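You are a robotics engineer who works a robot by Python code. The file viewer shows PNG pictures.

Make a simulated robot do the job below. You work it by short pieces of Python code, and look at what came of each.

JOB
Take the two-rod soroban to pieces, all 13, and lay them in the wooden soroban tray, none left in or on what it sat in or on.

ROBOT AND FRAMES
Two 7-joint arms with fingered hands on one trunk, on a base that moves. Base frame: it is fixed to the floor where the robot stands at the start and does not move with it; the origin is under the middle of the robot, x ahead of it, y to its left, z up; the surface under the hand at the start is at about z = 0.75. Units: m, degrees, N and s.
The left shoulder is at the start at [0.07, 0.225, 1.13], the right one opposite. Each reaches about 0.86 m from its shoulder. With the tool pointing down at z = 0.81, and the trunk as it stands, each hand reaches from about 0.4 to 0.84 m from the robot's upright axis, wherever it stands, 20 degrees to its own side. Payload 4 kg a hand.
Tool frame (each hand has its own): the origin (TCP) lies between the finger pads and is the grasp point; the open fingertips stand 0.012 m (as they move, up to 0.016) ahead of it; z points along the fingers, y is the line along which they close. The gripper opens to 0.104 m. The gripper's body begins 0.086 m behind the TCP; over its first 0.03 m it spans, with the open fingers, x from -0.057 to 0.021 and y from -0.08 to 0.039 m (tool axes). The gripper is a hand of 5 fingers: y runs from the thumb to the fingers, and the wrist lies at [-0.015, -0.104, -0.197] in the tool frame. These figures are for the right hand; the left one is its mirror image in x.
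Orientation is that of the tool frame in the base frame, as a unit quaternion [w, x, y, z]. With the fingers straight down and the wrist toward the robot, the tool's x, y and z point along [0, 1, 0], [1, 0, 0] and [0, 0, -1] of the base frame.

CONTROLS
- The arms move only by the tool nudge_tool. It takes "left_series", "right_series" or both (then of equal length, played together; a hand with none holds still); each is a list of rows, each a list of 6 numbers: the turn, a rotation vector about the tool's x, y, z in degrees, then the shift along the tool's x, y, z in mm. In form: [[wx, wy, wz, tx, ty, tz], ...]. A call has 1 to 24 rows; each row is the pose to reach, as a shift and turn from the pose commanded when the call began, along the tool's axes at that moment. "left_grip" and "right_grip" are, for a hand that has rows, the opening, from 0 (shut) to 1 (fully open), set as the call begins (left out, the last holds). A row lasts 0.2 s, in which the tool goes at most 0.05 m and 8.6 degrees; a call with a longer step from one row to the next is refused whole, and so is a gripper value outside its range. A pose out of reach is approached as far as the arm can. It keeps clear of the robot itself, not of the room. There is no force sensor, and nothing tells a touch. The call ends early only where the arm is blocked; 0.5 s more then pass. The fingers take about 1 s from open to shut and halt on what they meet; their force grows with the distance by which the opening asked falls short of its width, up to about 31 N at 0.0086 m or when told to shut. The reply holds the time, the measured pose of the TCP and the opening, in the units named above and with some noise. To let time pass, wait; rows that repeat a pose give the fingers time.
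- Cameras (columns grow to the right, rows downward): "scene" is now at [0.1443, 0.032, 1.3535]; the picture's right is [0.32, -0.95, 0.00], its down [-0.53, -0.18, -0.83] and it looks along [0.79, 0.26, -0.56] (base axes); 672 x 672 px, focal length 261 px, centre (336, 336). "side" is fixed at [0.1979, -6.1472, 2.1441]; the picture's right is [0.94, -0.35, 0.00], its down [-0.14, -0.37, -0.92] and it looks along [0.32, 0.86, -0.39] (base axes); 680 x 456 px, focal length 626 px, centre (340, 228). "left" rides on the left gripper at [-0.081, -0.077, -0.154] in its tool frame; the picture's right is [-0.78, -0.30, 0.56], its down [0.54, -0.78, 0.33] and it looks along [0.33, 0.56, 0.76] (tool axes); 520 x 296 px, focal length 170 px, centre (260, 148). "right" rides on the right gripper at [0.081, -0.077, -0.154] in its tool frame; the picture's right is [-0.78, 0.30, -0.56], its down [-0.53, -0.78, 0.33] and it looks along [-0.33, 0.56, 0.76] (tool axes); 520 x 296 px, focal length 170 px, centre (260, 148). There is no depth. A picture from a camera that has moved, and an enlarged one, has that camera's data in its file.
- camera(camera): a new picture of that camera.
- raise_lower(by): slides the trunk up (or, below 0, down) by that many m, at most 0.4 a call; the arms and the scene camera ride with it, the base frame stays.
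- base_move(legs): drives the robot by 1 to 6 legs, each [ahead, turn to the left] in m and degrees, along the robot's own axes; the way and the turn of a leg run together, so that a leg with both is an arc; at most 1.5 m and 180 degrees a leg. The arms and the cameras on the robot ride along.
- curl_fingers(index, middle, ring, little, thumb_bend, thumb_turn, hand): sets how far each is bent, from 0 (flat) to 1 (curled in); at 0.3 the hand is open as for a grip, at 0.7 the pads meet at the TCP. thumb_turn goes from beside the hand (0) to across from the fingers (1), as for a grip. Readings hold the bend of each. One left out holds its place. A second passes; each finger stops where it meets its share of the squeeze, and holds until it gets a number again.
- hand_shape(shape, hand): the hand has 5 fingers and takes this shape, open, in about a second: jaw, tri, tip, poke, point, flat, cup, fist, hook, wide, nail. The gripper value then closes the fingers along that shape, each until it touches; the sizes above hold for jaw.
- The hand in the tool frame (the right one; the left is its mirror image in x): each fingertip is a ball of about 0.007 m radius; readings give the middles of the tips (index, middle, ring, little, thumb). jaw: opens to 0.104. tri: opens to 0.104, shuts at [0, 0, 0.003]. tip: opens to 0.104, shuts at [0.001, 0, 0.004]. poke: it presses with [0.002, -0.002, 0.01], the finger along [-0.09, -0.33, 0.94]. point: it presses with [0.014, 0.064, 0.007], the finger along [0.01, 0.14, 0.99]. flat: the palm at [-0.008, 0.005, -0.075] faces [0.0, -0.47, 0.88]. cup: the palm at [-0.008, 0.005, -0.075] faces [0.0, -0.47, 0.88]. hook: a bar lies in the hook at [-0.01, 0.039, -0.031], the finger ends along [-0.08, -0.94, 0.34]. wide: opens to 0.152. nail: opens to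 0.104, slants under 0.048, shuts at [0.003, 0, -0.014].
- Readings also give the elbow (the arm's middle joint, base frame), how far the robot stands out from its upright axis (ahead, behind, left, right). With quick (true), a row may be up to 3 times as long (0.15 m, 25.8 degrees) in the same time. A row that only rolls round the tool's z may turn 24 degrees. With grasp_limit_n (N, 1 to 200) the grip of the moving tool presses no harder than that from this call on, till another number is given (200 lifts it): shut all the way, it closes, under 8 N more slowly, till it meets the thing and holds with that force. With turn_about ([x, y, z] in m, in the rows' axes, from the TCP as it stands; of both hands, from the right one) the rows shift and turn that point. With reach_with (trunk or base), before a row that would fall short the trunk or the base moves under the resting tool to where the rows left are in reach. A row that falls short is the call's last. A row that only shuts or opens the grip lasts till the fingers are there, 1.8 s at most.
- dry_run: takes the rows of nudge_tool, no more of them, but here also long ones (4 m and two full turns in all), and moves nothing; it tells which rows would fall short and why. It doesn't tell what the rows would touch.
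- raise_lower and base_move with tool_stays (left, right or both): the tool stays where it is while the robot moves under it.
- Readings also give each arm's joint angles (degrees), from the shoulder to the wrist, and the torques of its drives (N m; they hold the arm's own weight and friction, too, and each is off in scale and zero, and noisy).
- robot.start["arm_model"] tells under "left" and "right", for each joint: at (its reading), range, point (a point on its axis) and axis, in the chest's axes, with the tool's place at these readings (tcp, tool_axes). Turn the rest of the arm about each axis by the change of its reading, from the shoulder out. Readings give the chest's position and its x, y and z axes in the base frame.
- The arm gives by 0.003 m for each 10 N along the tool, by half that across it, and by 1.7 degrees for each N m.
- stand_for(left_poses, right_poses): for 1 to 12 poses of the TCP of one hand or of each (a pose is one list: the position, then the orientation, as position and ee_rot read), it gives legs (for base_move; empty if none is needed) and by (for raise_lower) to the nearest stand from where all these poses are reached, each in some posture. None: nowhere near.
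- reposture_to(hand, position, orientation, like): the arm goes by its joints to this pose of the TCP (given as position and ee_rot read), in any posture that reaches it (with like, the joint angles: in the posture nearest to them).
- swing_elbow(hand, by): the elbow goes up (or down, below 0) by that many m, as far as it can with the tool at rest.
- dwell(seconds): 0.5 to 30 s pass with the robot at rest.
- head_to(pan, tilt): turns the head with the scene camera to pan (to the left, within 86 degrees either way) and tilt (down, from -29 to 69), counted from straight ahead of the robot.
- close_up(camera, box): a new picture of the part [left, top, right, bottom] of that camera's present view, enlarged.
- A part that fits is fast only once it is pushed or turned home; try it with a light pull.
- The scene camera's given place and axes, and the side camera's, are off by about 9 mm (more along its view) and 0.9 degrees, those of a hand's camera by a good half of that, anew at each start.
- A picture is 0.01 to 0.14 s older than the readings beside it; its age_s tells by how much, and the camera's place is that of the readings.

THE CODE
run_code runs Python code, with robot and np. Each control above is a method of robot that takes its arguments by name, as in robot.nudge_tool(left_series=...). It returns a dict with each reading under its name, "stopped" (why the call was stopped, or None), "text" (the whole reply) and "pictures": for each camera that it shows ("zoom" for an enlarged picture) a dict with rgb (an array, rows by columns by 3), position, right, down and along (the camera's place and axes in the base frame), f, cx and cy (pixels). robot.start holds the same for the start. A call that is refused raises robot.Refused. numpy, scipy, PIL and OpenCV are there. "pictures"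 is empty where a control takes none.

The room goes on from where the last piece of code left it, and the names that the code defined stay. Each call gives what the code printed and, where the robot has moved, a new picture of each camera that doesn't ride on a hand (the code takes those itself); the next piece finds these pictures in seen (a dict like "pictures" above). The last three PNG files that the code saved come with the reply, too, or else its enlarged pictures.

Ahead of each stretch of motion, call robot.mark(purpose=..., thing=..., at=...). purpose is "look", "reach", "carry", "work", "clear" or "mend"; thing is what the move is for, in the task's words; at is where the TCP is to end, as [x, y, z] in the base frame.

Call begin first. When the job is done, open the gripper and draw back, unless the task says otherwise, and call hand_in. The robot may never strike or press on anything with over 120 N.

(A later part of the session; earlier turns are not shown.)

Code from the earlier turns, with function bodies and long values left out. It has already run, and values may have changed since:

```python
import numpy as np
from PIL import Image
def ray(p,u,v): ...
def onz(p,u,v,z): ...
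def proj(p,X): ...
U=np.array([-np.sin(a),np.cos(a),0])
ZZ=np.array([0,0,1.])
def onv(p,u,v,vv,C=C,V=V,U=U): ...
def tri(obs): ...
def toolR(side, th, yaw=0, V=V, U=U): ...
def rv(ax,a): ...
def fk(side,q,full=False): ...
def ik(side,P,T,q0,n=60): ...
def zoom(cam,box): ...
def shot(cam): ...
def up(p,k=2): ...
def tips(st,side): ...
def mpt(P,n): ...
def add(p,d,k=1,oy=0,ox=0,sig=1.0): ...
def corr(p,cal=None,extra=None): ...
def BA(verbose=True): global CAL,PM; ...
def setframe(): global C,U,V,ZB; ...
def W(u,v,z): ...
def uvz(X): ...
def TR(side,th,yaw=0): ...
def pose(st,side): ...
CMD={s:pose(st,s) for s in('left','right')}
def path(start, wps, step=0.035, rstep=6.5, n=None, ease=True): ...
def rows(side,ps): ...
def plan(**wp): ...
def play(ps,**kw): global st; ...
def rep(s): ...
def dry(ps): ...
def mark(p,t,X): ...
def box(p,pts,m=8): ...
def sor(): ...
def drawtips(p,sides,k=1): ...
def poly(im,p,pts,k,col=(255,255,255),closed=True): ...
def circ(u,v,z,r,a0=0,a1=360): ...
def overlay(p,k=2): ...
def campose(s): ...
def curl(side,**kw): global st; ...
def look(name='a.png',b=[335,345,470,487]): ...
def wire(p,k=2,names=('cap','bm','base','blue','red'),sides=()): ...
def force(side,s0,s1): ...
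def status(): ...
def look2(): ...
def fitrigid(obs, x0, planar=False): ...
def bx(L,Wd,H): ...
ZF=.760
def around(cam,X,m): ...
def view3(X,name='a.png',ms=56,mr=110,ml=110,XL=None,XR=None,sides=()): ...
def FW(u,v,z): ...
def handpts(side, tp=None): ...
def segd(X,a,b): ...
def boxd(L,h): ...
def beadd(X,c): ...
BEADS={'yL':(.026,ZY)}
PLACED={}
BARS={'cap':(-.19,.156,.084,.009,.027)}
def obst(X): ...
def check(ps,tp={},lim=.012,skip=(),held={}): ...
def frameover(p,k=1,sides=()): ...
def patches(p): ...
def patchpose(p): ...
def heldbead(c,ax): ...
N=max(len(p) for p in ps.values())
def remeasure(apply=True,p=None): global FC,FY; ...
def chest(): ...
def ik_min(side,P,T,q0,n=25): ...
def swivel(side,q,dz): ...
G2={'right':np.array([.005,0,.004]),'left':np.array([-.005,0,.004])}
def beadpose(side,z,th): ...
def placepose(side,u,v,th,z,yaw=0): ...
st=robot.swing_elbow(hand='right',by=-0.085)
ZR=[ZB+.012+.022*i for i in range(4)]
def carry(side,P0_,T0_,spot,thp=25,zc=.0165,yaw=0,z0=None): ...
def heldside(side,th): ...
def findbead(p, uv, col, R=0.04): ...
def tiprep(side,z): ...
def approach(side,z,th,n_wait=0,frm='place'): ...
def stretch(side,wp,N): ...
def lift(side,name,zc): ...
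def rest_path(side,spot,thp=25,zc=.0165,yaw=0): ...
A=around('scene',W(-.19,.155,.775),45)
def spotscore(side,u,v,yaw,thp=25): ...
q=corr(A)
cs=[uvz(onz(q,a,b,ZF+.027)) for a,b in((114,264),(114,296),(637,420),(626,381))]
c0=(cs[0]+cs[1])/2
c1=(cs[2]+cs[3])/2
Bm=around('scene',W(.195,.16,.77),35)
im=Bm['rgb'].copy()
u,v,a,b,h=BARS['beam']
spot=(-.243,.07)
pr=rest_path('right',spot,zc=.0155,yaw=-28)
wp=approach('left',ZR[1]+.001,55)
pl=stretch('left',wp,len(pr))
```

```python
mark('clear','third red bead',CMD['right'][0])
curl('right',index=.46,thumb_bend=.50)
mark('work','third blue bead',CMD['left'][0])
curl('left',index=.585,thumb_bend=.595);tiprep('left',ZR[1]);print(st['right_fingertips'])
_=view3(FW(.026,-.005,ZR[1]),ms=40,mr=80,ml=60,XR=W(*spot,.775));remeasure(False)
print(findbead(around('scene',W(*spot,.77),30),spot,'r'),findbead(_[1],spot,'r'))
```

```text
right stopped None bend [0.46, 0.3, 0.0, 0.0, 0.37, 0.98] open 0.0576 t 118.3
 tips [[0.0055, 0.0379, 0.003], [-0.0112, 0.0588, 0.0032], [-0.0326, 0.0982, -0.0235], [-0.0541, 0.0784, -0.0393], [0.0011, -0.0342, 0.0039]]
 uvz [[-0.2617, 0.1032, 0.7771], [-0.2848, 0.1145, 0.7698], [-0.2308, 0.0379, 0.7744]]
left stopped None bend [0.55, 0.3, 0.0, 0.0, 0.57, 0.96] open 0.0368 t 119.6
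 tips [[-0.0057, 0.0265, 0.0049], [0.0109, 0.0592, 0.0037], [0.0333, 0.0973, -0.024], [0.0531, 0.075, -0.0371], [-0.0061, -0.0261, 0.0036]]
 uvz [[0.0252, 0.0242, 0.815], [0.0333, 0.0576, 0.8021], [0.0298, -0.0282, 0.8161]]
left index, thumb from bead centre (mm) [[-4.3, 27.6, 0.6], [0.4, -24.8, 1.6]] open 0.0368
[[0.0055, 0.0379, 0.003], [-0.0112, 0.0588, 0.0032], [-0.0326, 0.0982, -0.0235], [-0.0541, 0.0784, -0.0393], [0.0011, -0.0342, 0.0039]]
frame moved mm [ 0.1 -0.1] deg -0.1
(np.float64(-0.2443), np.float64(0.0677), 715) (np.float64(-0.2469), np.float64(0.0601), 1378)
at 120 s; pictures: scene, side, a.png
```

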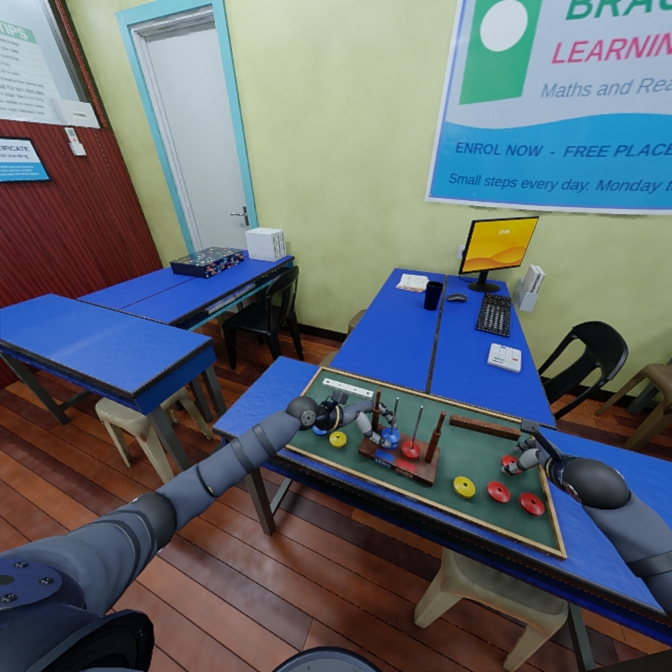

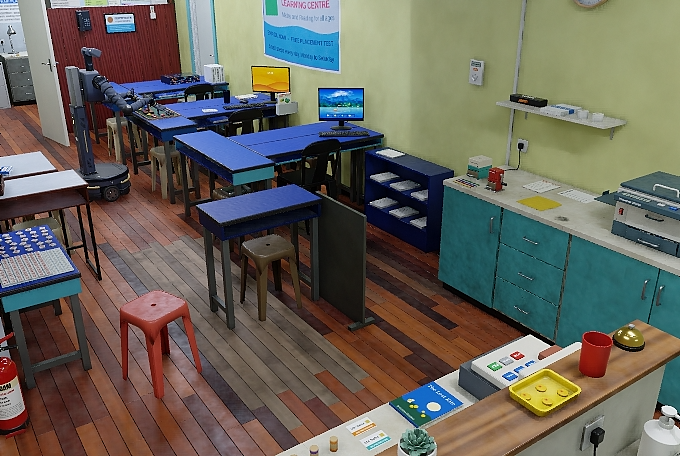

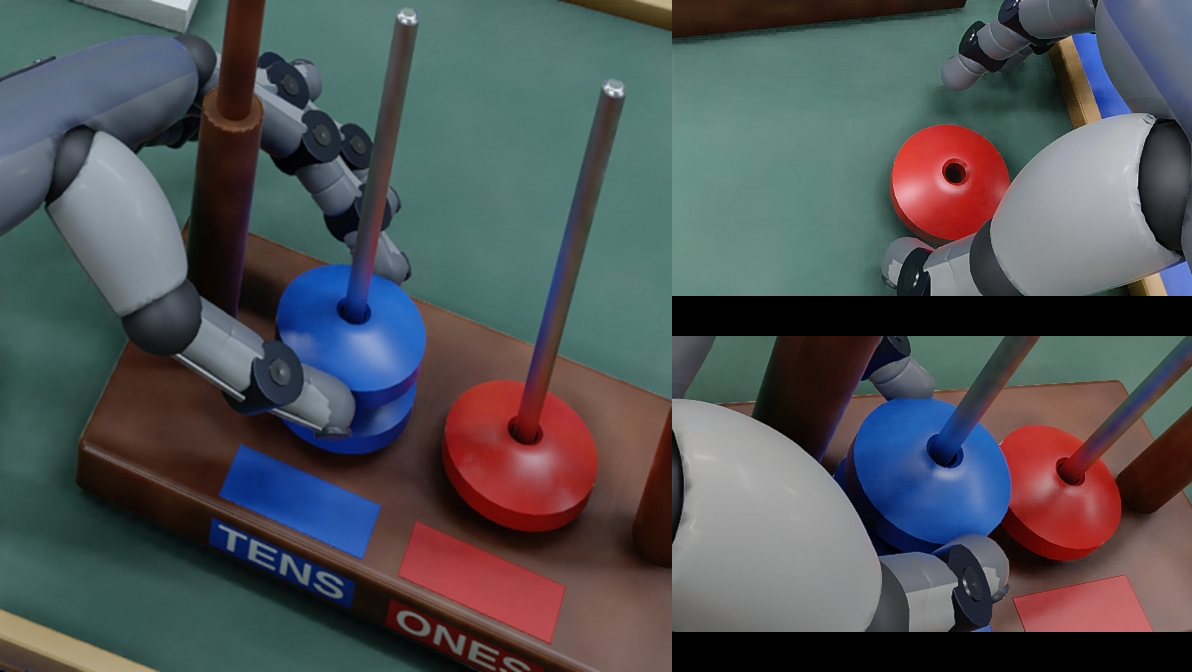

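```python
PLACED['r1']=(-.247,.061)
del BEADS['b1']
lift('left','third blue bead',ZR[1])
spotL=(.238,.06)
pl=rest_path('left',spotL,zc=.016,yaw=25)
for th in(50,52,54):
    pr=stretch('right',approach('right',ZR[0]+.0025,th),len(pl));print(th);check({'right':pr})
check({'left':pl,'right':pr});check({'left':pl},held={'left':heldside('left',55)},lim=.015);print(st['right_fingertips'],len(pl),len(pr))
```

```text
left uvz [ 0.0351 -0.0049  0.964 ] err mm [ 1.  -1.4 -0.2] rot err [ 0.17 -0.15 -0.11] q [38.3, 29.7, -31.4, 109.1, 62.7, -60.5, 55.6] elbow [ 0.3728 -0.3149  0.9136] t 121.9
frame moved mm [ 0.1 -0.1] deg -0.12
left opening 0.0371
50
clearances mm: [('r', 'floor', np.float64(10.6), 'f3', 14), ('r', 'base', np.float64(3.6), 'thumb', 14), ('r', 'post-1', np.float64(5.2), 'palm', 14), ('r', 'r0', np.float64(4.3), 'thumb', 14), ('r', 'p_r1', np.float64(4.3), 'thumb', 0)]
52
clearances mm: [('r', 'floor', np.float64(8.1), 'f3', 14), ('r', 'base', np.float64(3.5), 'thumb', 14), ('r', 'post-1', np.float64(7.2), 'palm', 14), ('r', 'r0', np.float64(4.3), 'thumb', 14), ('r', 'p_r1', np.float64(4.4), 'thumb', 0)]
54
clearances mm: [('r', 'floor', np.float64(5.6), 'f3', 14), ('r', 'base', np.float64(3.4), 'thumb', 14), ('r', 'post-1', np.float64(9.1), 'palm', 14), ('r', 'r0', np.float64(4.3), 'thumb', 14), ('r', 'p_r1', np.float64(4.4), 'thumb', 0)]
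clearances mm: [('l', 'floor', np.float64(2.6), 'f1', 12), ('l', 'rim', np.float64(7.3), 'f2', 12), ('r', 'floor', np.float64(5.6), 'f3', 14), ('r', 'base', np.float64(3.4), 'thumb', 14), ('r', 'post-1', np.float64(9.1), 'palm', 14), ('r', 'r0', np.float64(4.3), 'thumb', 14), ('r', 'p_r1', np.float64(4.4), 'thumb', 0)]
hand-hand min 0.212 0
clearances mm: [('l', 'floor', np.float64(2.5), 'held', 12), ('l', 'rim', np.float64(7.3), 'f2', 12)]
[[0.0055, 0.0379, 0.003], [-0.0112, 0.0588, 0.0032], [-0.0326, 0.0982, -0.0235], [-0.0541, 0.0784, -0.0393], [0.0011, -0.0342, 0.0039]] 13 15
at 122 s; pictures: scene, side, 451_zoom.png
```

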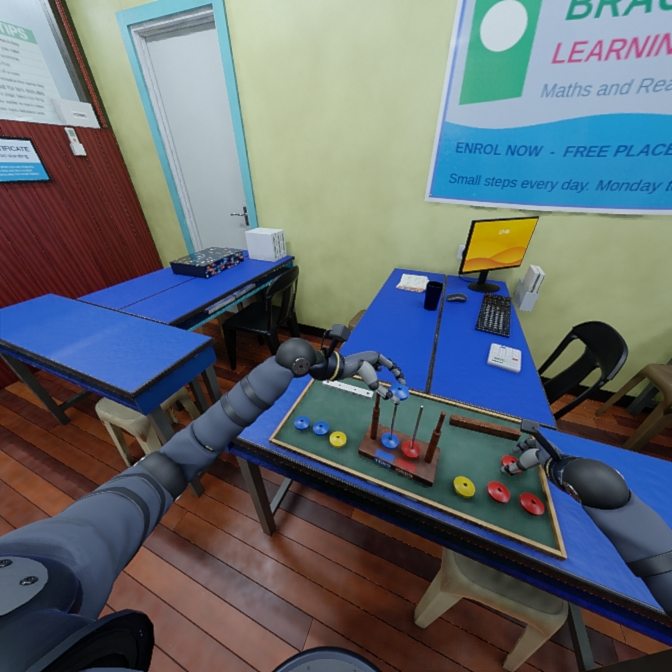

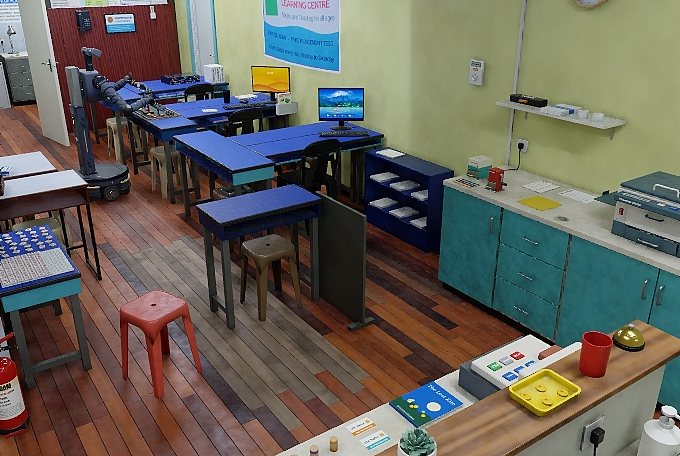

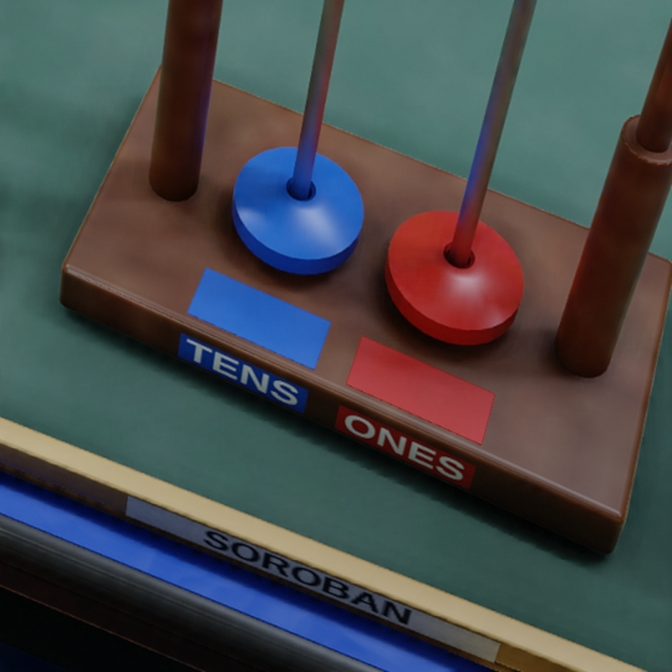

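```python
pr=stretch('right',approach('right',ZR[0]+.0025,53),len(pl))
mark('carry','third blue bead',pl[-1][0]);play({'left':pl,'right':pr})
tiprep('right',ZR[0]);print(st['right_fingertips'],uvz(tips(st,'right')),st['left_opening'],uvz(tips(st,'left'))[[0,1,4]]);remeasure(False)
_=view3(FW(-.06,0,.80),ms=50,mr=80,ml=80,XL=W(*spotL,.775),XR=FW(-.026,0,ZR[0]),sides=['right'])
```

```text
left uvz [0.2459 0.0594 0.7778] err mm [2.2 2.  0.3] rot err [ 0.05  0.02 -0.12] q [31.5, 39.2, -36.0, 94.7, 31.2, -58.9, 63.6] elbow [ 0.4143 -0.3591  0.9137] t 125.2
right uvz [-0.0286 -0.0093  0.7926] err mm [-0.  -1.4 -0.8] rot err [ 0.02 -0.02  0.01] q [14.5, 28.0, -32.4, 107.5, -147.2, 41.7, -115.2] elbow [-0.3834 -0.3617  0.8481] t 125.2
right index, thumb from bead centre (mm) [[-3.4, 36.3, 2.7], [0.2, -35.7, -1.4]] open 0.0571
[[0.0055, 0.0379, 0.003], [-0.0112, 0.0588, 0.0032], [-0.0326, 0.0982, -0.0235], [-0.0541, 0.0784, -0.0393], [0.0011, -0.0342, 0.0039]] [[-0.0258  0.0289  0.7952]
 [-0.0372  0.049   0.7818]
 [-0.0743  0.0857  0.7807]
 [-0.0983  0.064   0.7731]
 [-0.0222 -0.0431  0.7911]] 0.0363 [[0.2514 0.0888 0.7755]
 [0.2783 0.1096 0.7699]
 [0.2293 0.0418 0.7779]]
patch not found [ 0.0254 -0.0347] None
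at 125 s; pictures: scene, side, a.png
```

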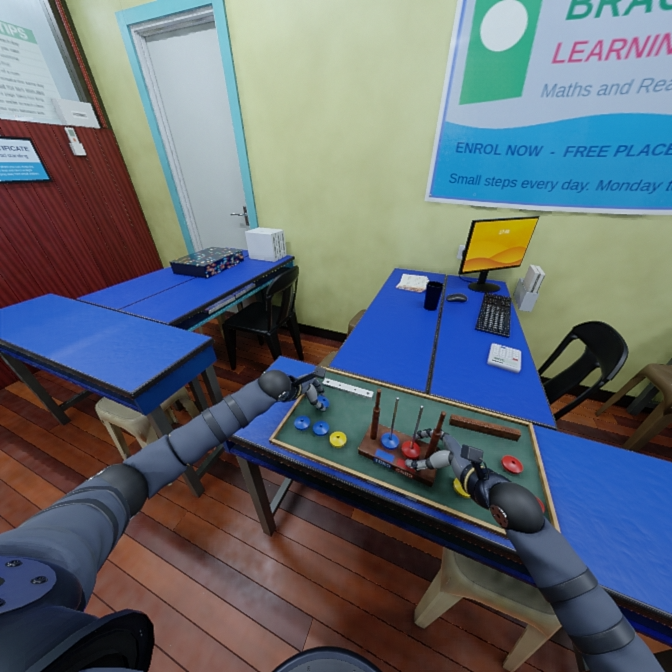

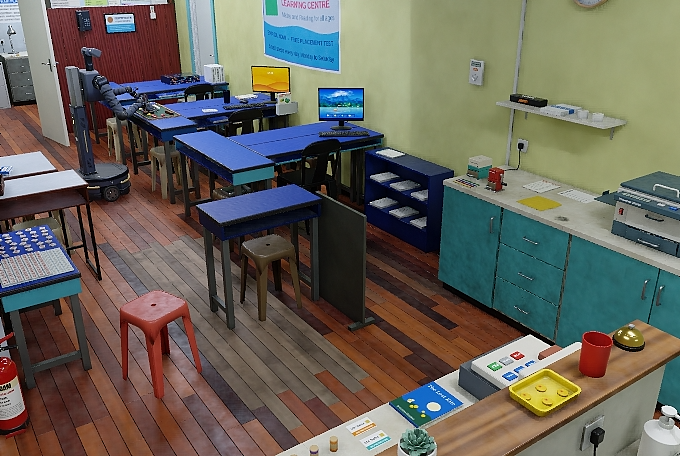

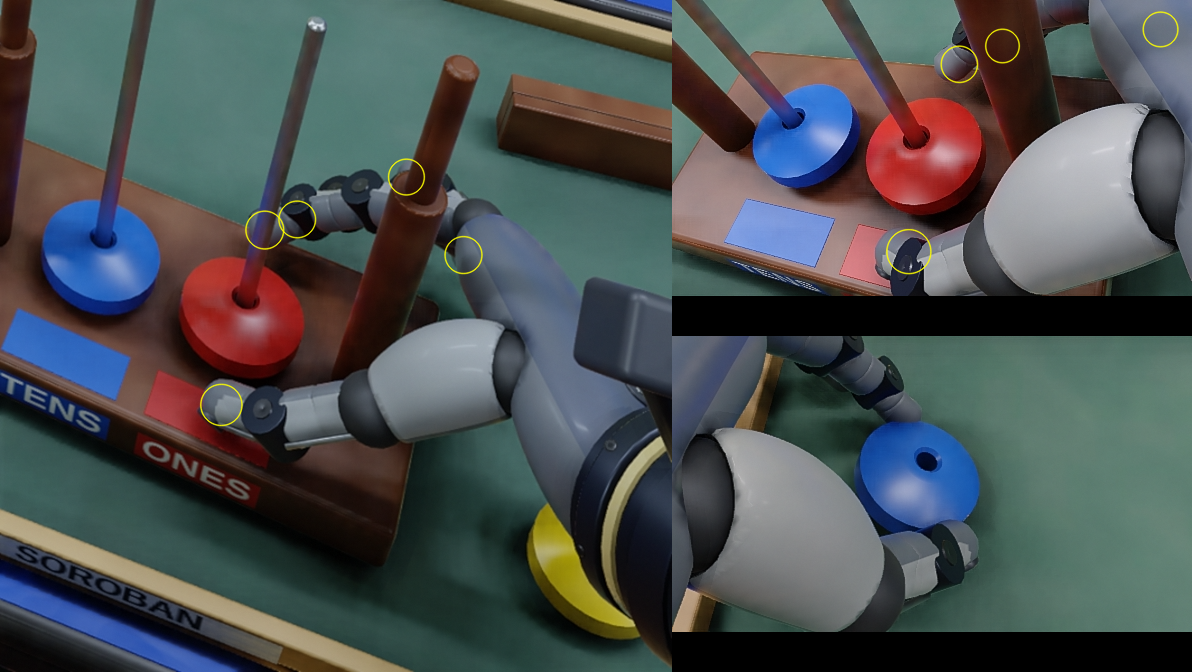

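```python
mark('work','last red bead',CMD['right'][0])
curl('right',index=.56,thumb_bend=.66)
mark('clear','third blue bead',CMD['left'][0])
curl('left',index=.46,thumb_bend=.47);tiprep('right',ZR[0]);print(st['right_fingertips'],st['right_bend'])
_=view3(FW(-.026,-.005,ZR[0]),ms=30,mr=55,ml=80,XL=W(*spotL,.775));remeasure(False)
print(findbead(_[2],spotL,'b'))
```

```text
right stopped None bend [0.54, 0.3, 0.0, 0.0, 0.65, 0.98] open 0.0365 t 126.5
 tips [[0.0056, 0.0269, 0.0038], [-0.0112, 0.0588, 0.0032], [-0.0326, 0.0982, -0.0235], [-0.0541, 0.0784, -0.0393], [0.0034, -0.0247, 0.0058]]
 uvz [[-0.0259, 0.0186, 0.7971], [-0.0389, 0.0497, 0.7841], [-0.0217, -0.0328, 0.7941]]
left stopped None bend [0.46, 0.3, 0.0, 0.0, 0.36, 0.97] open 0.0625 t 127.7
 tips [[-0.0056, 0.0376, 0.0052], [0.0109, 0.0592, 0.0037], [0.0333, 0.0973, -0.024], [0.0531, 0.075, -0.0371], [-0.004, -0.0404, 0.0024]]
 uvz [[0.2548, 0.0965, 0.7758], [0.278, 0.1095, 0.7702], [0.2244, 0.0246, 0.7776]]
right index, thumb from bead centre (mm) [[-3.7, 26.0, 4.7], [1.4, -25.9, 2.2]] open 0.0363
[[0.0056, 0.0269, 0.0038], [-0.0112, 0.0588, 0.0032], [-0.0326, 0.0982, -0.0235], [-0.0541, 0.0784, -0.0393], [0.0043, -0.0252, 0.0062]] [0.55, 0.3, 0.0, 0.0, 0.66, 0.97]
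patch not found [ 0.0254 -0.0348] None
(np.float64(0.2491), np.float64(0.0601), 1304)
at 128 s; pictures: scene, side, a.png
```

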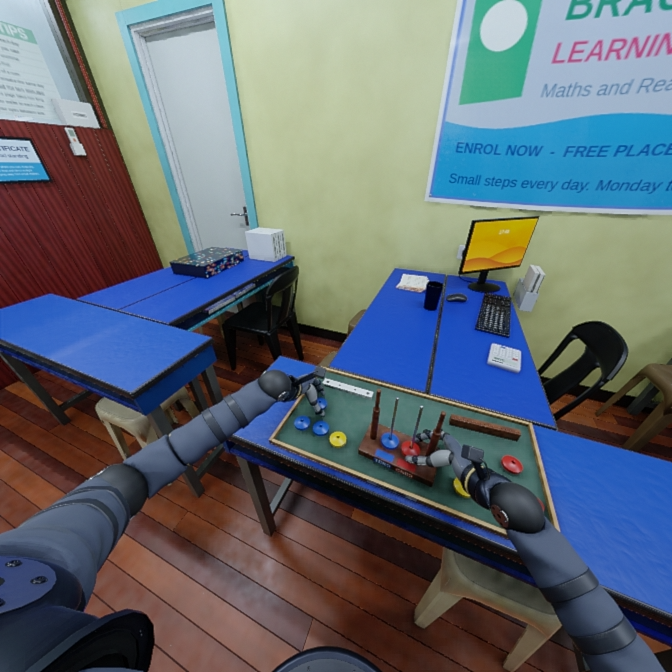

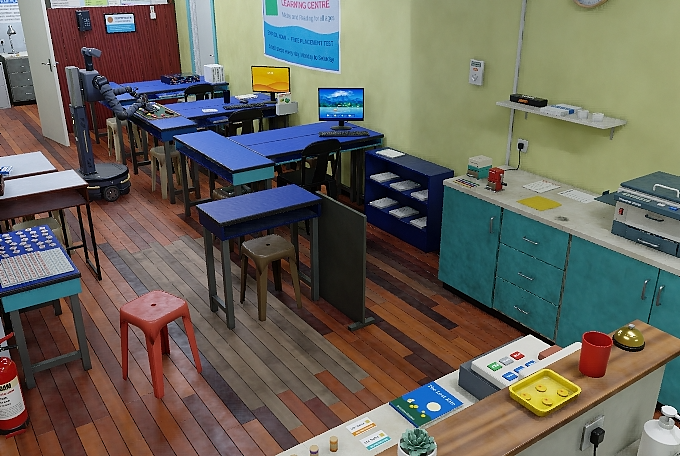

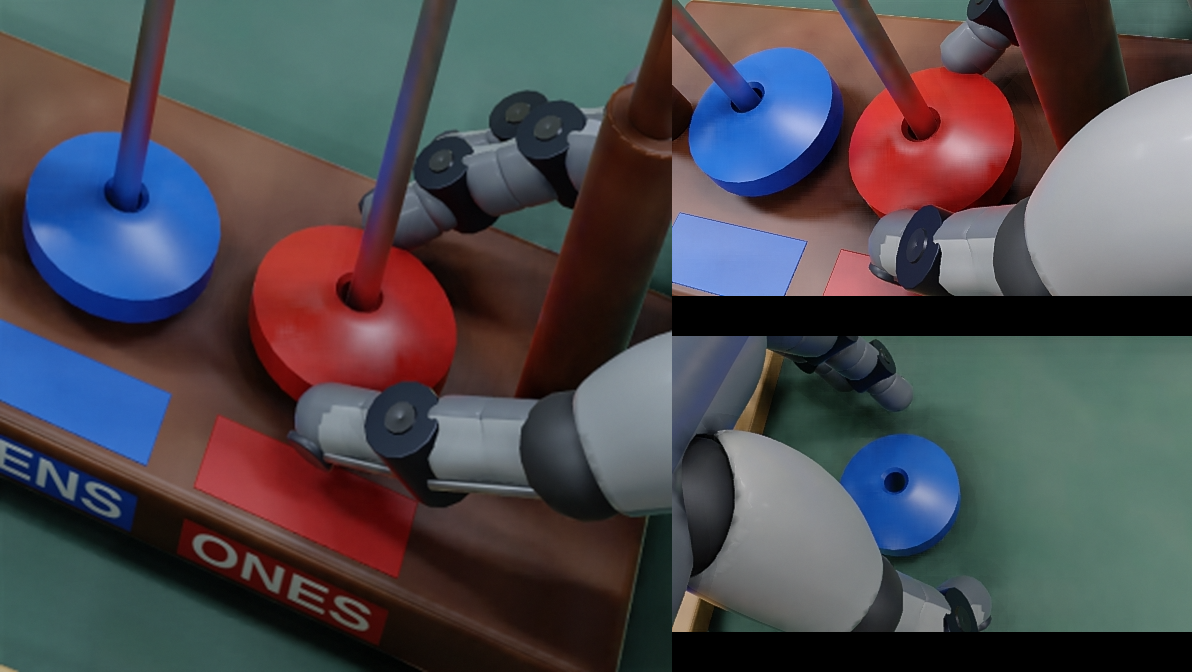

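```python
PLACED['b1']=(.249,.060)
mark('work','last red bead',CMD['right'][0]+ZZ*.17)
P,T=CMD['right'];play({'right':[(P+ZZ*z,T) for z in(.004,.014,.032,.052,.068,.075)]})
tiprep('right',ZR[0]+.075);print(st['right_fingertips']);remeasure(False)
_=view3(FW(-.026,-.005,ZR[0]+.075),ms=30,mr=55,ml=30)
```

```text
right uvz [-0.0298 -0.0072  0.8696] err mm [-1.3  0.6  1.2] rot err [-0.08 -0.07 -0.1 ] q [20.1, 28.4, -29.8, 115.6, -145.8, 54.1, -110.5] elbow [-0.3809 -0.3318  0.8589] t 129.3
right index, thumb from bead centre (mm) [[-2.2, 26.7, 5.0], [1.7, -24.5, 1.0]] open 0.0363
[[0.0067, 0.0261, 0.0041], [-0.0112, 0.0588, 0.0032], [-0.0326, 0.0982, -0.0235], [-0.0541, 0.0784, -0.0393], [0.0035, -0.0253, 0.0064]]
frame moved mm [0.3 0.3] deg 0.18
at 129 s; pictures: scene, side, a.png
```

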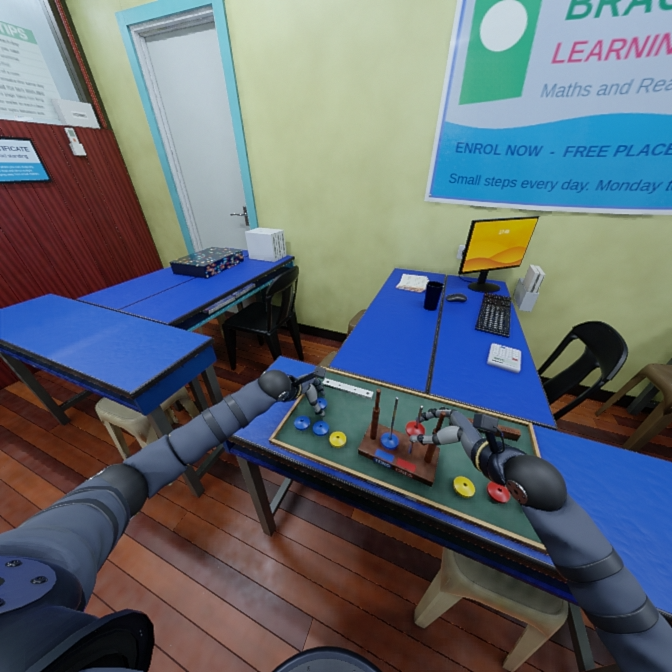

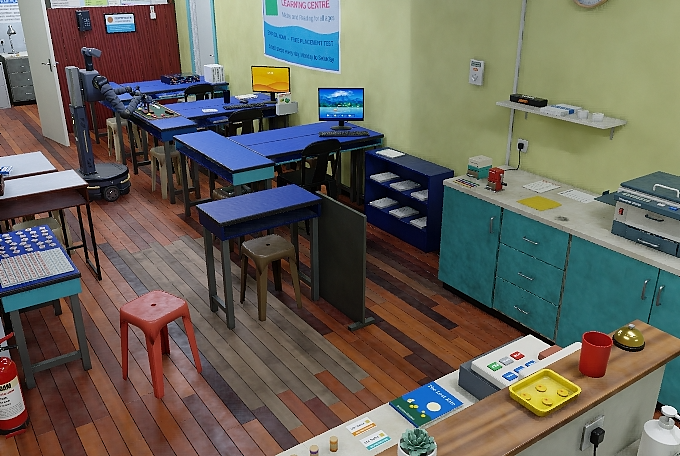

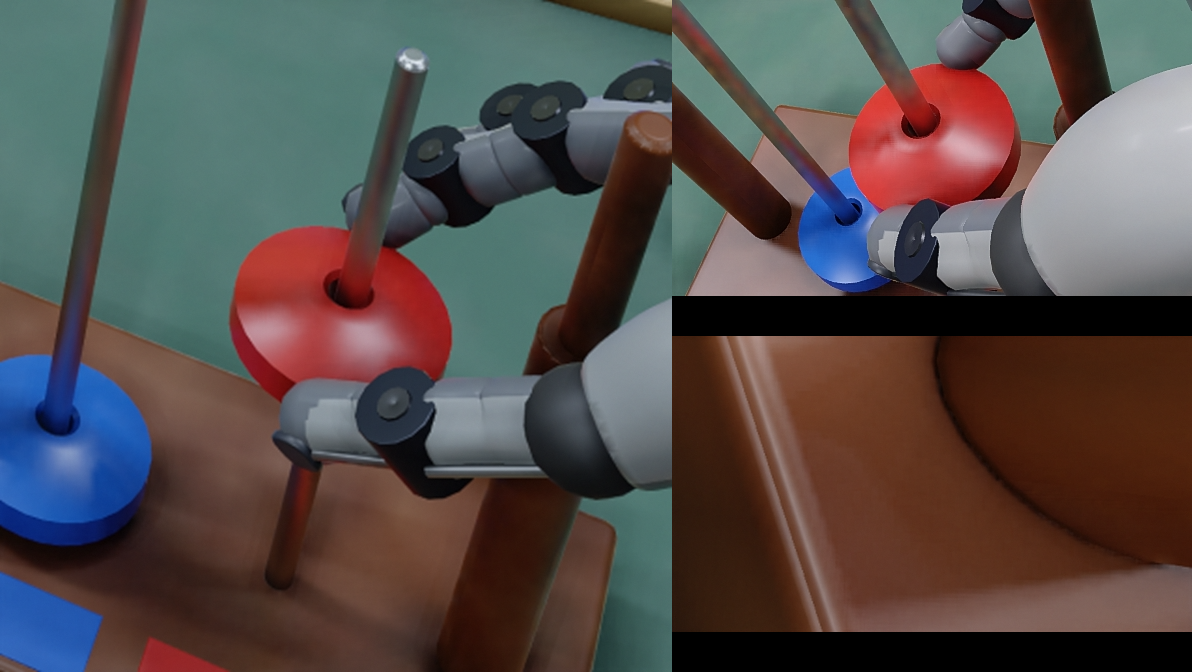

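```python
del BEADS['r0']
P,T=CMD['right'];dz=.969-(P+T@G2['right'])[2]
play({'right':[(P+ZZ*dz*f,T) for f in(.1,.3,.52,.74,.92,1)]});remeasure();print(st['right_opening'])
assert .031<st['right_opening']<.044
spot=(-.172,.057)
pr=rest_path('right',spot,zc=.0175,yaw=-30)
wp=approach('left',ZR[0]+.0015,53);wp[-1]=(wp[-1][0]-U*.0005,)+wp[-1][1:]
pl=stretch('left',wp,len(pr))
check({'left':pl,'right':pr});check({'right':pr},held={'right':heldside('right',53)});print(len(pl),len(pr))
N=max(len(pl),len(pr));dry({'left':pl+[pl[-1]]*(N-len(pl)),'right':pr+[pr[-1]]*(N-len(pr))})
_=view3(FW(-.026,-.005,.96),ms=30,mr=55,ml=60)
```

```text
right uvz [-0.028  -0.0098  0.9677] err mm [ 0.5 -1.9  0.3] rot err [-0.08 -0.07 -0.1 ] q [31.4, 28.0, -27.5, 122.0, -141.2, 69.0, -104.1] elbow [-0.3799 -0.28    0.8864] t 130.9
frame moved mm [0.3 0.3] deg 0.15
0.0245
Traceback (most recent call last):
  File "code74", line 5, in <module>
    assert .031<st['right_opening']<.044
           ^^^^^^^^^^^^^^^^^^^^^^^^^^^^^
AssertionError
at 131 s; pictures: scene, side, 486_zoom.png
```

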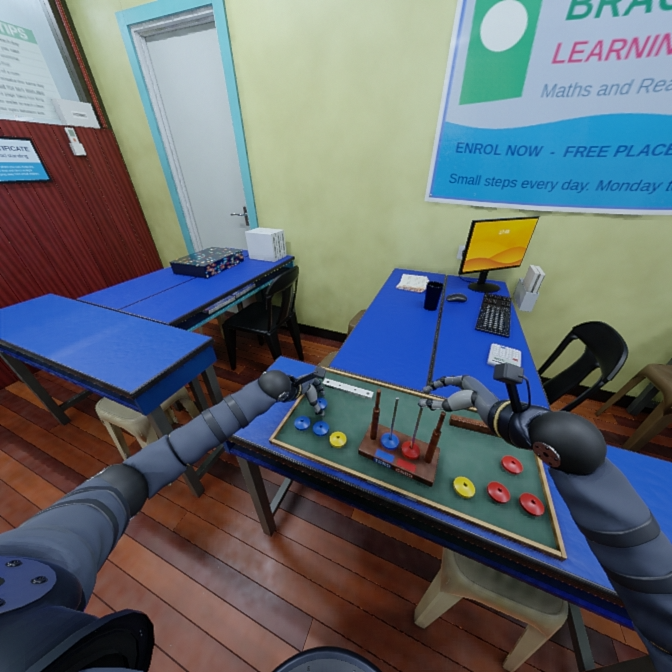

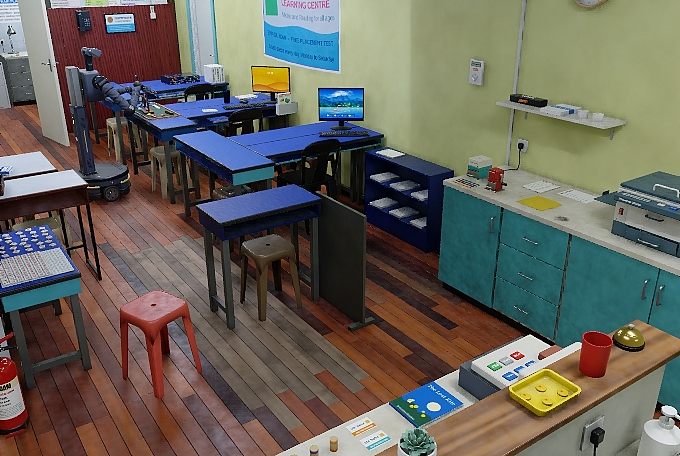

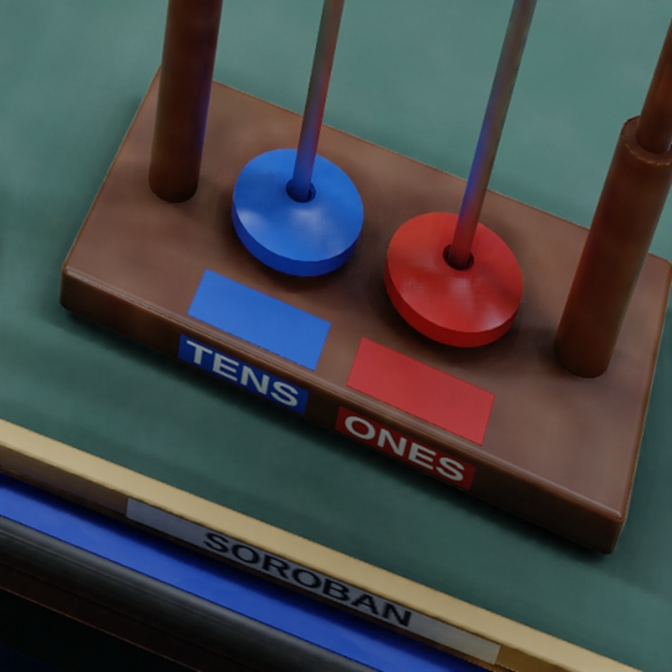

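```python
BEADS['r0']=(-.026,ZR[0])
Pg,Tg=beadpose('right',ZR[0]-.0002,52);Pg=Pg+U*.001
mark('mend','last red bead',Pg)
curl('right',index=.46,thumb_bend=.47)
pr=path(CMD['right'],[(Pg+ZZ*.04,Tg,.03),(Pg,Tg,.016)]);check({'right':pr})
play({'right':pr});tiprep('right',ZR[0]);print(st['right_fingertips'],uvz(tips(st,'right')))
P,T=campose('right');print(1000*(uvz(P)-uvz(CMD['right'][0])))
_=view3(FW(-.036,-.005,ZR[0]),ms=36,mr=70,ml=30,sides=['right'])
```

```text
right stopped None bend [0.46, 0.3, 0.0, 0.0, 0.4, 0.97] open 0.0613 t 131.8
 tips [[0.0063, 0.0384, 0.0053], [-0.0112, 0.0588, 0.0032], [-0.0326, 0.0982, -0.0235], [-0.0541, 0.0784, -0.0393], [0.0039, -0.0382, 0.0045]]
 uvz [[-0.0229, 0.0292, 0.9695], [-0.0366, 0.0487, 0.9567], [-0.0193, -0.0473, 0.968]]
clearances mm: [('r', 'floor', np.float64(5.4), 'f3', 9), ('r', 'base', np.float64(2.6), 'thumb', 9), ('r', 'post-1', np.float64(6.2), 'palm', 6), ('r', 'r0', np.float64(8.3), 'thumb', 8)]
right uvz [-0.0265 -0.0097  0.7902] err mm [ 0.8 -2.2 -0.6] rot err [-0.07 -0.02  0.01] q [14.7, 27.5, -33.0, 107.3, -148.5, 42.7, -114.9] elbow [-0.3811 -0.3596  0.8495] t 134.3
right index, thumb from bead centre (mm) [[0.8, 36.2, -0.6], [3.2, -41.2, -1.4]] open 0.0605
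[[0.0063, 0.0384, 0.0053], [-0.0112, 0.0588, 0.0032], [-0.0326, 0.0982, -0.0235], [-0.0541, 0.0784, -0.0393], [0.0036, -0.039, 0.0032]] [[-0.0213  0.0292  0.7919]
 [-0.0352  0.0486  0.7794]
 [-0.0722  0.0854  0.779 ]
 [-0.0964  0.0638  0.7719]
 [-0.0189 -0.0482  0.7911]]
[ 1.7567 -0.4129 -1.8646]
at 134 s; pictures: scene, side, a.png
```

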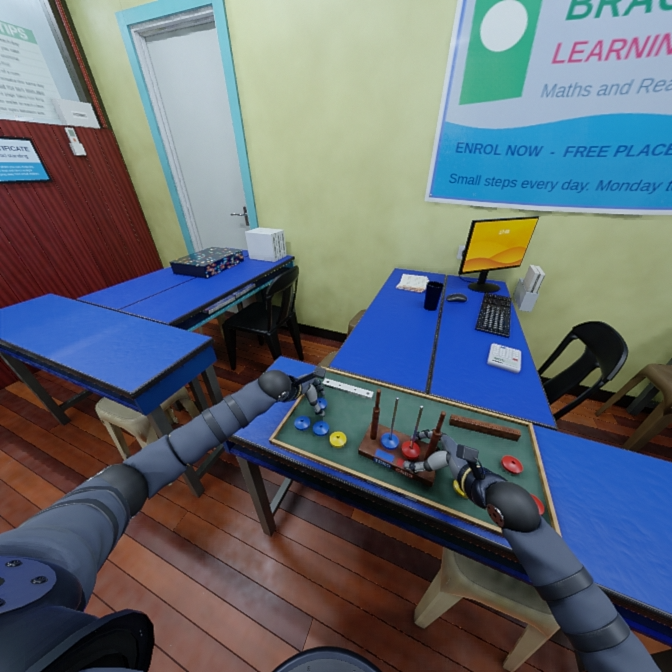

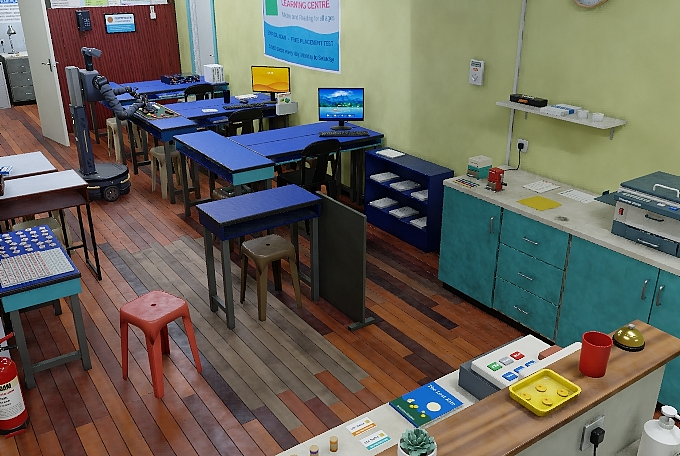

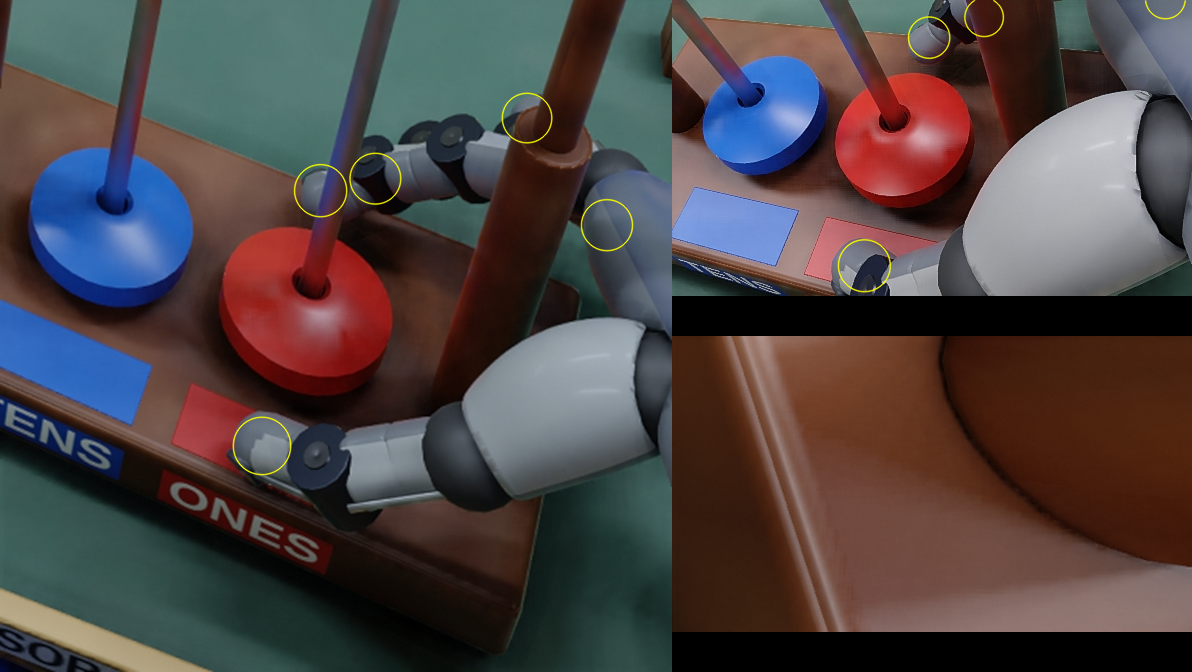

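```python
curl('right',index=.565,thumb_bend=.61);tiprep('right',ZR[0])
_=view3(FW(-.026,-.005,ZR[0]),ms=30,mr=55,ml=30)
```

```text
right stopped None bend [0.56, 0.3, 0.0, 0.0, 0.58, 0.97] open 0.0375 t 135.5
 tips [[0.0059, 0.0259, 0.0042], [-0.0112, 0.0588, 0.0032], [-0.0326, 0.0982, -0.0235], [-0.0541, 0.0784, -0.0393], [0.0049, -0.0265, 0.0037]]
 uvz [[-0.0222, 0.0184, 0.7925], [-0.036, 0.0503, 0.7797], [-0.0192, -0.034, 0.7919]]
right index, thumb from bead centre (mm) [[-0.1, 25.4, -0.0], [2.9, -26.9, -0.5]] open 0.0375
at 135 s; pictures: scene, side, a.png
```

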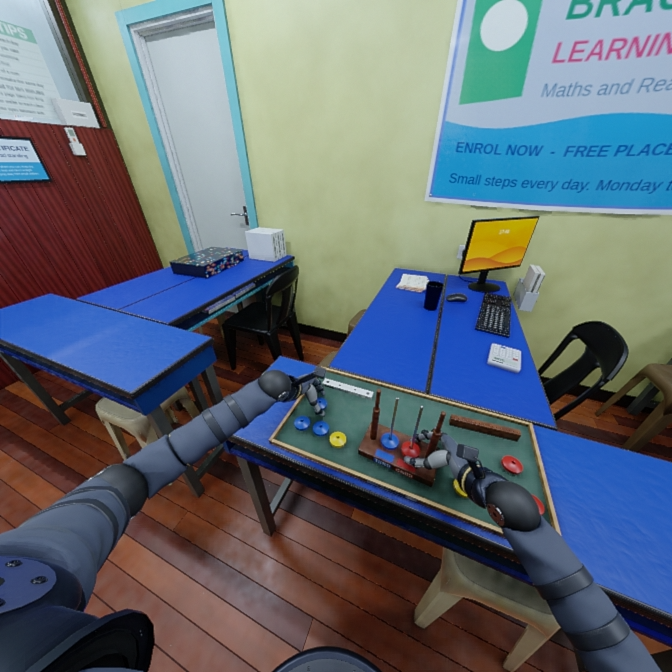

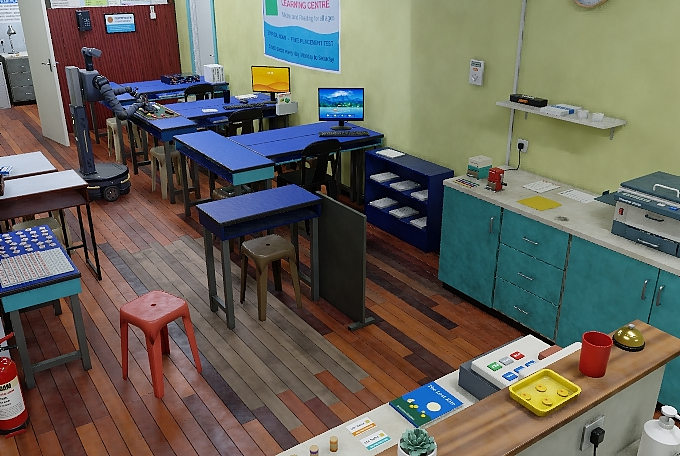

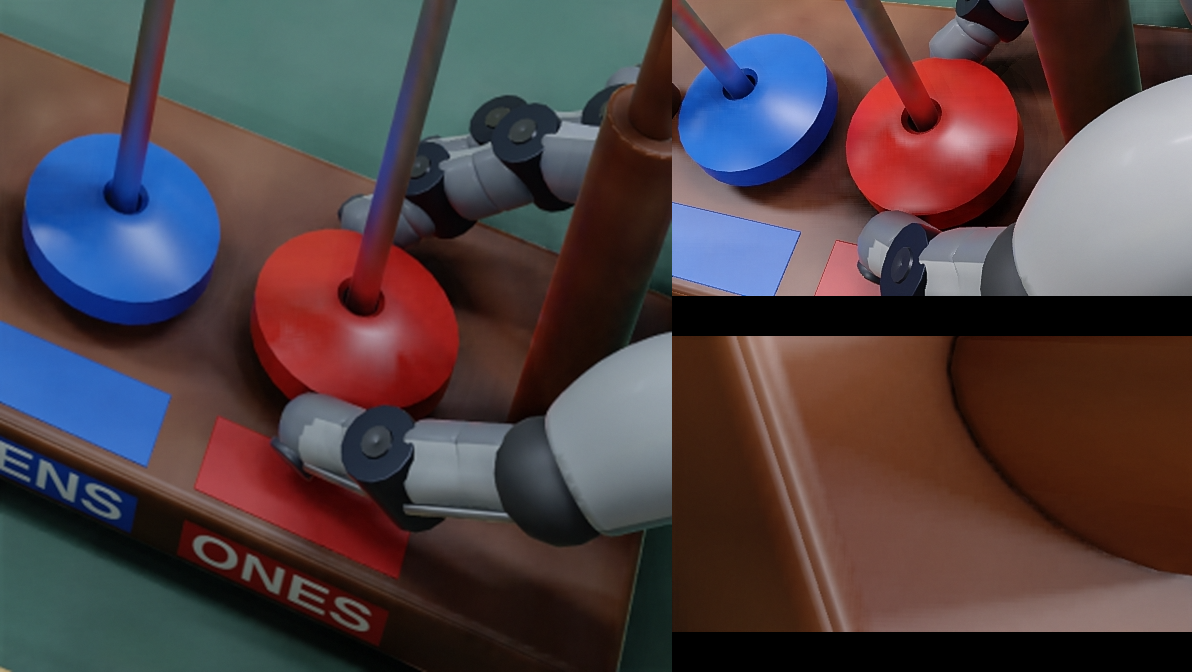

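```python
del BEADS['r0']
lift('right','last red bead',ZR[0])
spot=(-.172,.057)
pr=rest_path('right',spot,zc=.0155,yaw=-30)
wp=approach('left',ZR[0]+.0003,52);wp[-1]=(wp[-1][0]-U*.0005,)+wp[-1][1:]
pl=stretch('left',wp,len(pr))
check({'left':pl,'right':pr});check({'right':pr},held={'right':heldside('right',52)});print(len(pl),len(pr))
N=max(len(pl),len(pr));dry({'left':pl+[pl[-1]]*(N-len(pl)),'right':pr+[pr[-1]]*(N-len(pr))})
_=view3(FW(-.026,-.005,.96),ms=30,mr=55,ml=60)
```

```text
right uvz [-0.0265 -0.0092  0.9647] err mm [ 0.8 -1.7  0.2] rot err [-0.25  0.   -0.07] q [31.9, 27.5, -28.0, 121.8, -141.7, 70.2, -104.7] elbow [-0.3743 -0.2795  0.8852] t 138.0
frame moved mm [-0.  -0.1] deg -0.01
right opening 0.0389
clearances mm: [('l', 'floor', np.float64(5.3), 'f3', 14), ('l', 'base', np.float64(4.5), 'thumb', 14), ('l', 'post1', np.float64(6.7), 'palm', 14), ('l', 'b0', np.float64(8.0), 'f0', 13), ('l', 'p_b1', np.float64(10.2), 'f0', 0), ('r', 'floor', np.float64(2.4), 'f1', 11)]
hand-hand min 0.17 14
clearances mm: [('r', 'floor', np.float64(2.4), 'f1', 11)]
15 12
{'left': 15, 'right': 15} every row is in reach
left fingertips at the last pose, as now bent (base frame): [[0.605, 0.396, 0.792], [0.623, 0.411, 0.78], [0.655, 0.453, 0.78], [0.63, 0.471, 0.772], [0.527, 0.386, 0.792]]
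right fingertips at the last pose, as now bent (base frame): [[0.699, 0.204, 0.776], [0.726, 0.18, 0.769], [0.755, 0.138, 0.785], [0.729, 0.12, 0.79], [0.647, 0.217, 0.776]]
at 138 s; pictures: scene, side, a.png
```

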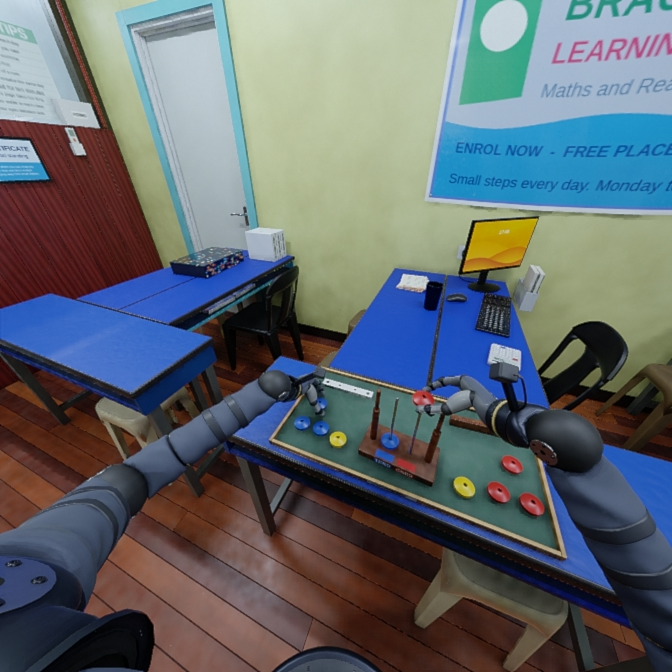

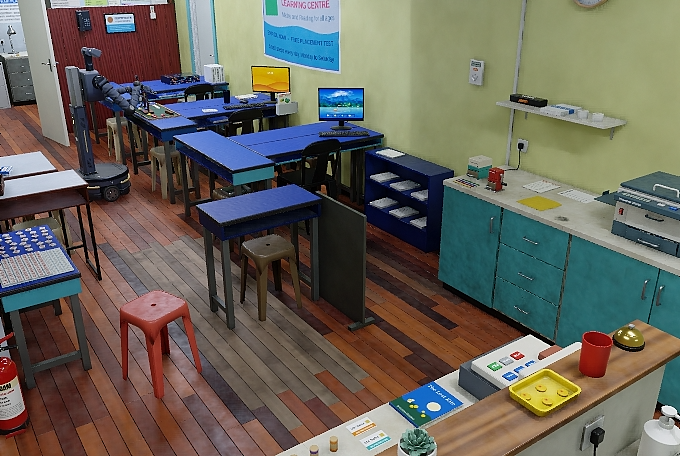

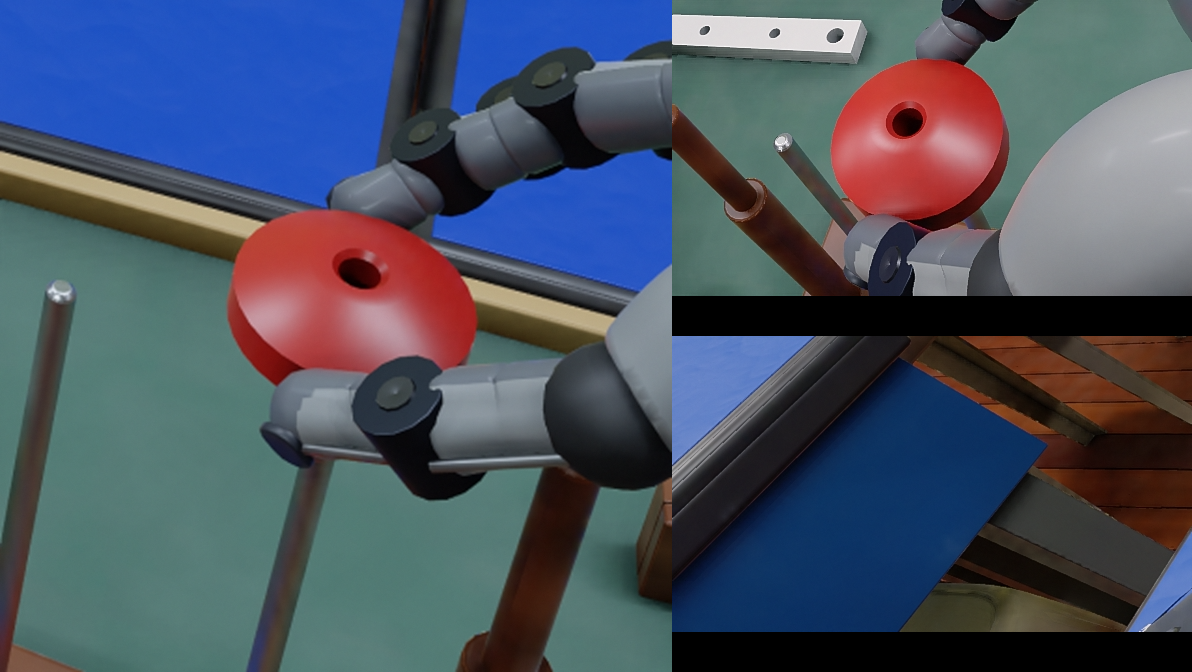

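```python
print(st['right_fingertips'],st['right_bend'])
mark('carry','last red bead',pr[-1][0])
curl('right',thumb_bend=.64)
assert .033<st['right_opening']<.0395
play({'left':pl,'right':pr})
tiprep('left',ZR[0]);print(st['right_opening'],uvz(tips(st,'right'))[[0,1,4]],uvz(tips(st,'left')))
P,T=campose('left');print(1000*(uvz(P)-uvz(CMD['left'][0])))
_=view3(FW(-.06,0.02,.80),ms=85,mr=90,ml=70,XR=W(*spot,.775),XL=FW(.026,0,ZR[0]),sides=['left'])
```

```text
[[0.0053, 0.026, 0.0051], [-0.0112, 0.0588, 0.0032], [-0.0326, 0.0982, -0.0235], [-0.0541, 0.0784, -0.0393], [0.0041, -0.0276, 0.0028]] [0.55, 0.3, 0.0, 0.0, 0.56, 0.97]
right stopped None bend [0.51, 0.3, 0.0, 0.0, 0.65, 0.97] open 0.037 t 138.9
 tips [[0.0064, 0.0317, 0.0052], [-0.0112, 0.0588, 0.0032], [-0.0326, 0.0982, -0.0235], [-0.0541, 0.0784, -0.0393], [0.0051, -0.0204, 0.0046]]
 uvz [[-0.021, 0.0234, 0.9661], [-0.0354, 0.0495, 0.9535], [-0.0183, -0.0286, 0.9655]]
left uvz [ 0.0362 -0.0032  0.7914] err mm [ 0.7 -0.3  0.1] rot err [-0.02 -0.17  0.2 ] q [26.1, 28.9, -38.8, 95.3, 62.2, -41.4, 37.3] elbow [ 0.3632 -0.3635  0.8738] t 142.4
right uvz [-0.1781  0.0535  0.7748] err mm [-0.7 -0.4 -2.2] rot err [0.25 0.12 0.25] q [32.2, 40.5, -46.7, 106.0, -163.7, 70.8, -87.9] elbow [-0.4377 -0.2948  0.9167] t 142.4
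left index, thumb from bead centre (mm) [[-3.7, 37.1, 0.2], [4.9, -40.5, 0.5]] open 0.0628
0.0369 [[-0.1868  0.085   0.7727]
 [-0.2148  0.1002  0.7669]
 [-0.1622  0.0391  0.7729]] [[ 0.026   0.0338  0.7927]
 [ 0.0358  0.0562  0.7807]
 [ 0.0687  0.0967  0.7802]
 [ 0.0927  0.076   0.7726]
 [ 0.0347 -0.0438  0.793 ]]
[ 1.0812 -0.5585 -0.0772]
at 142 s; pictures: scene, side, a.png
```

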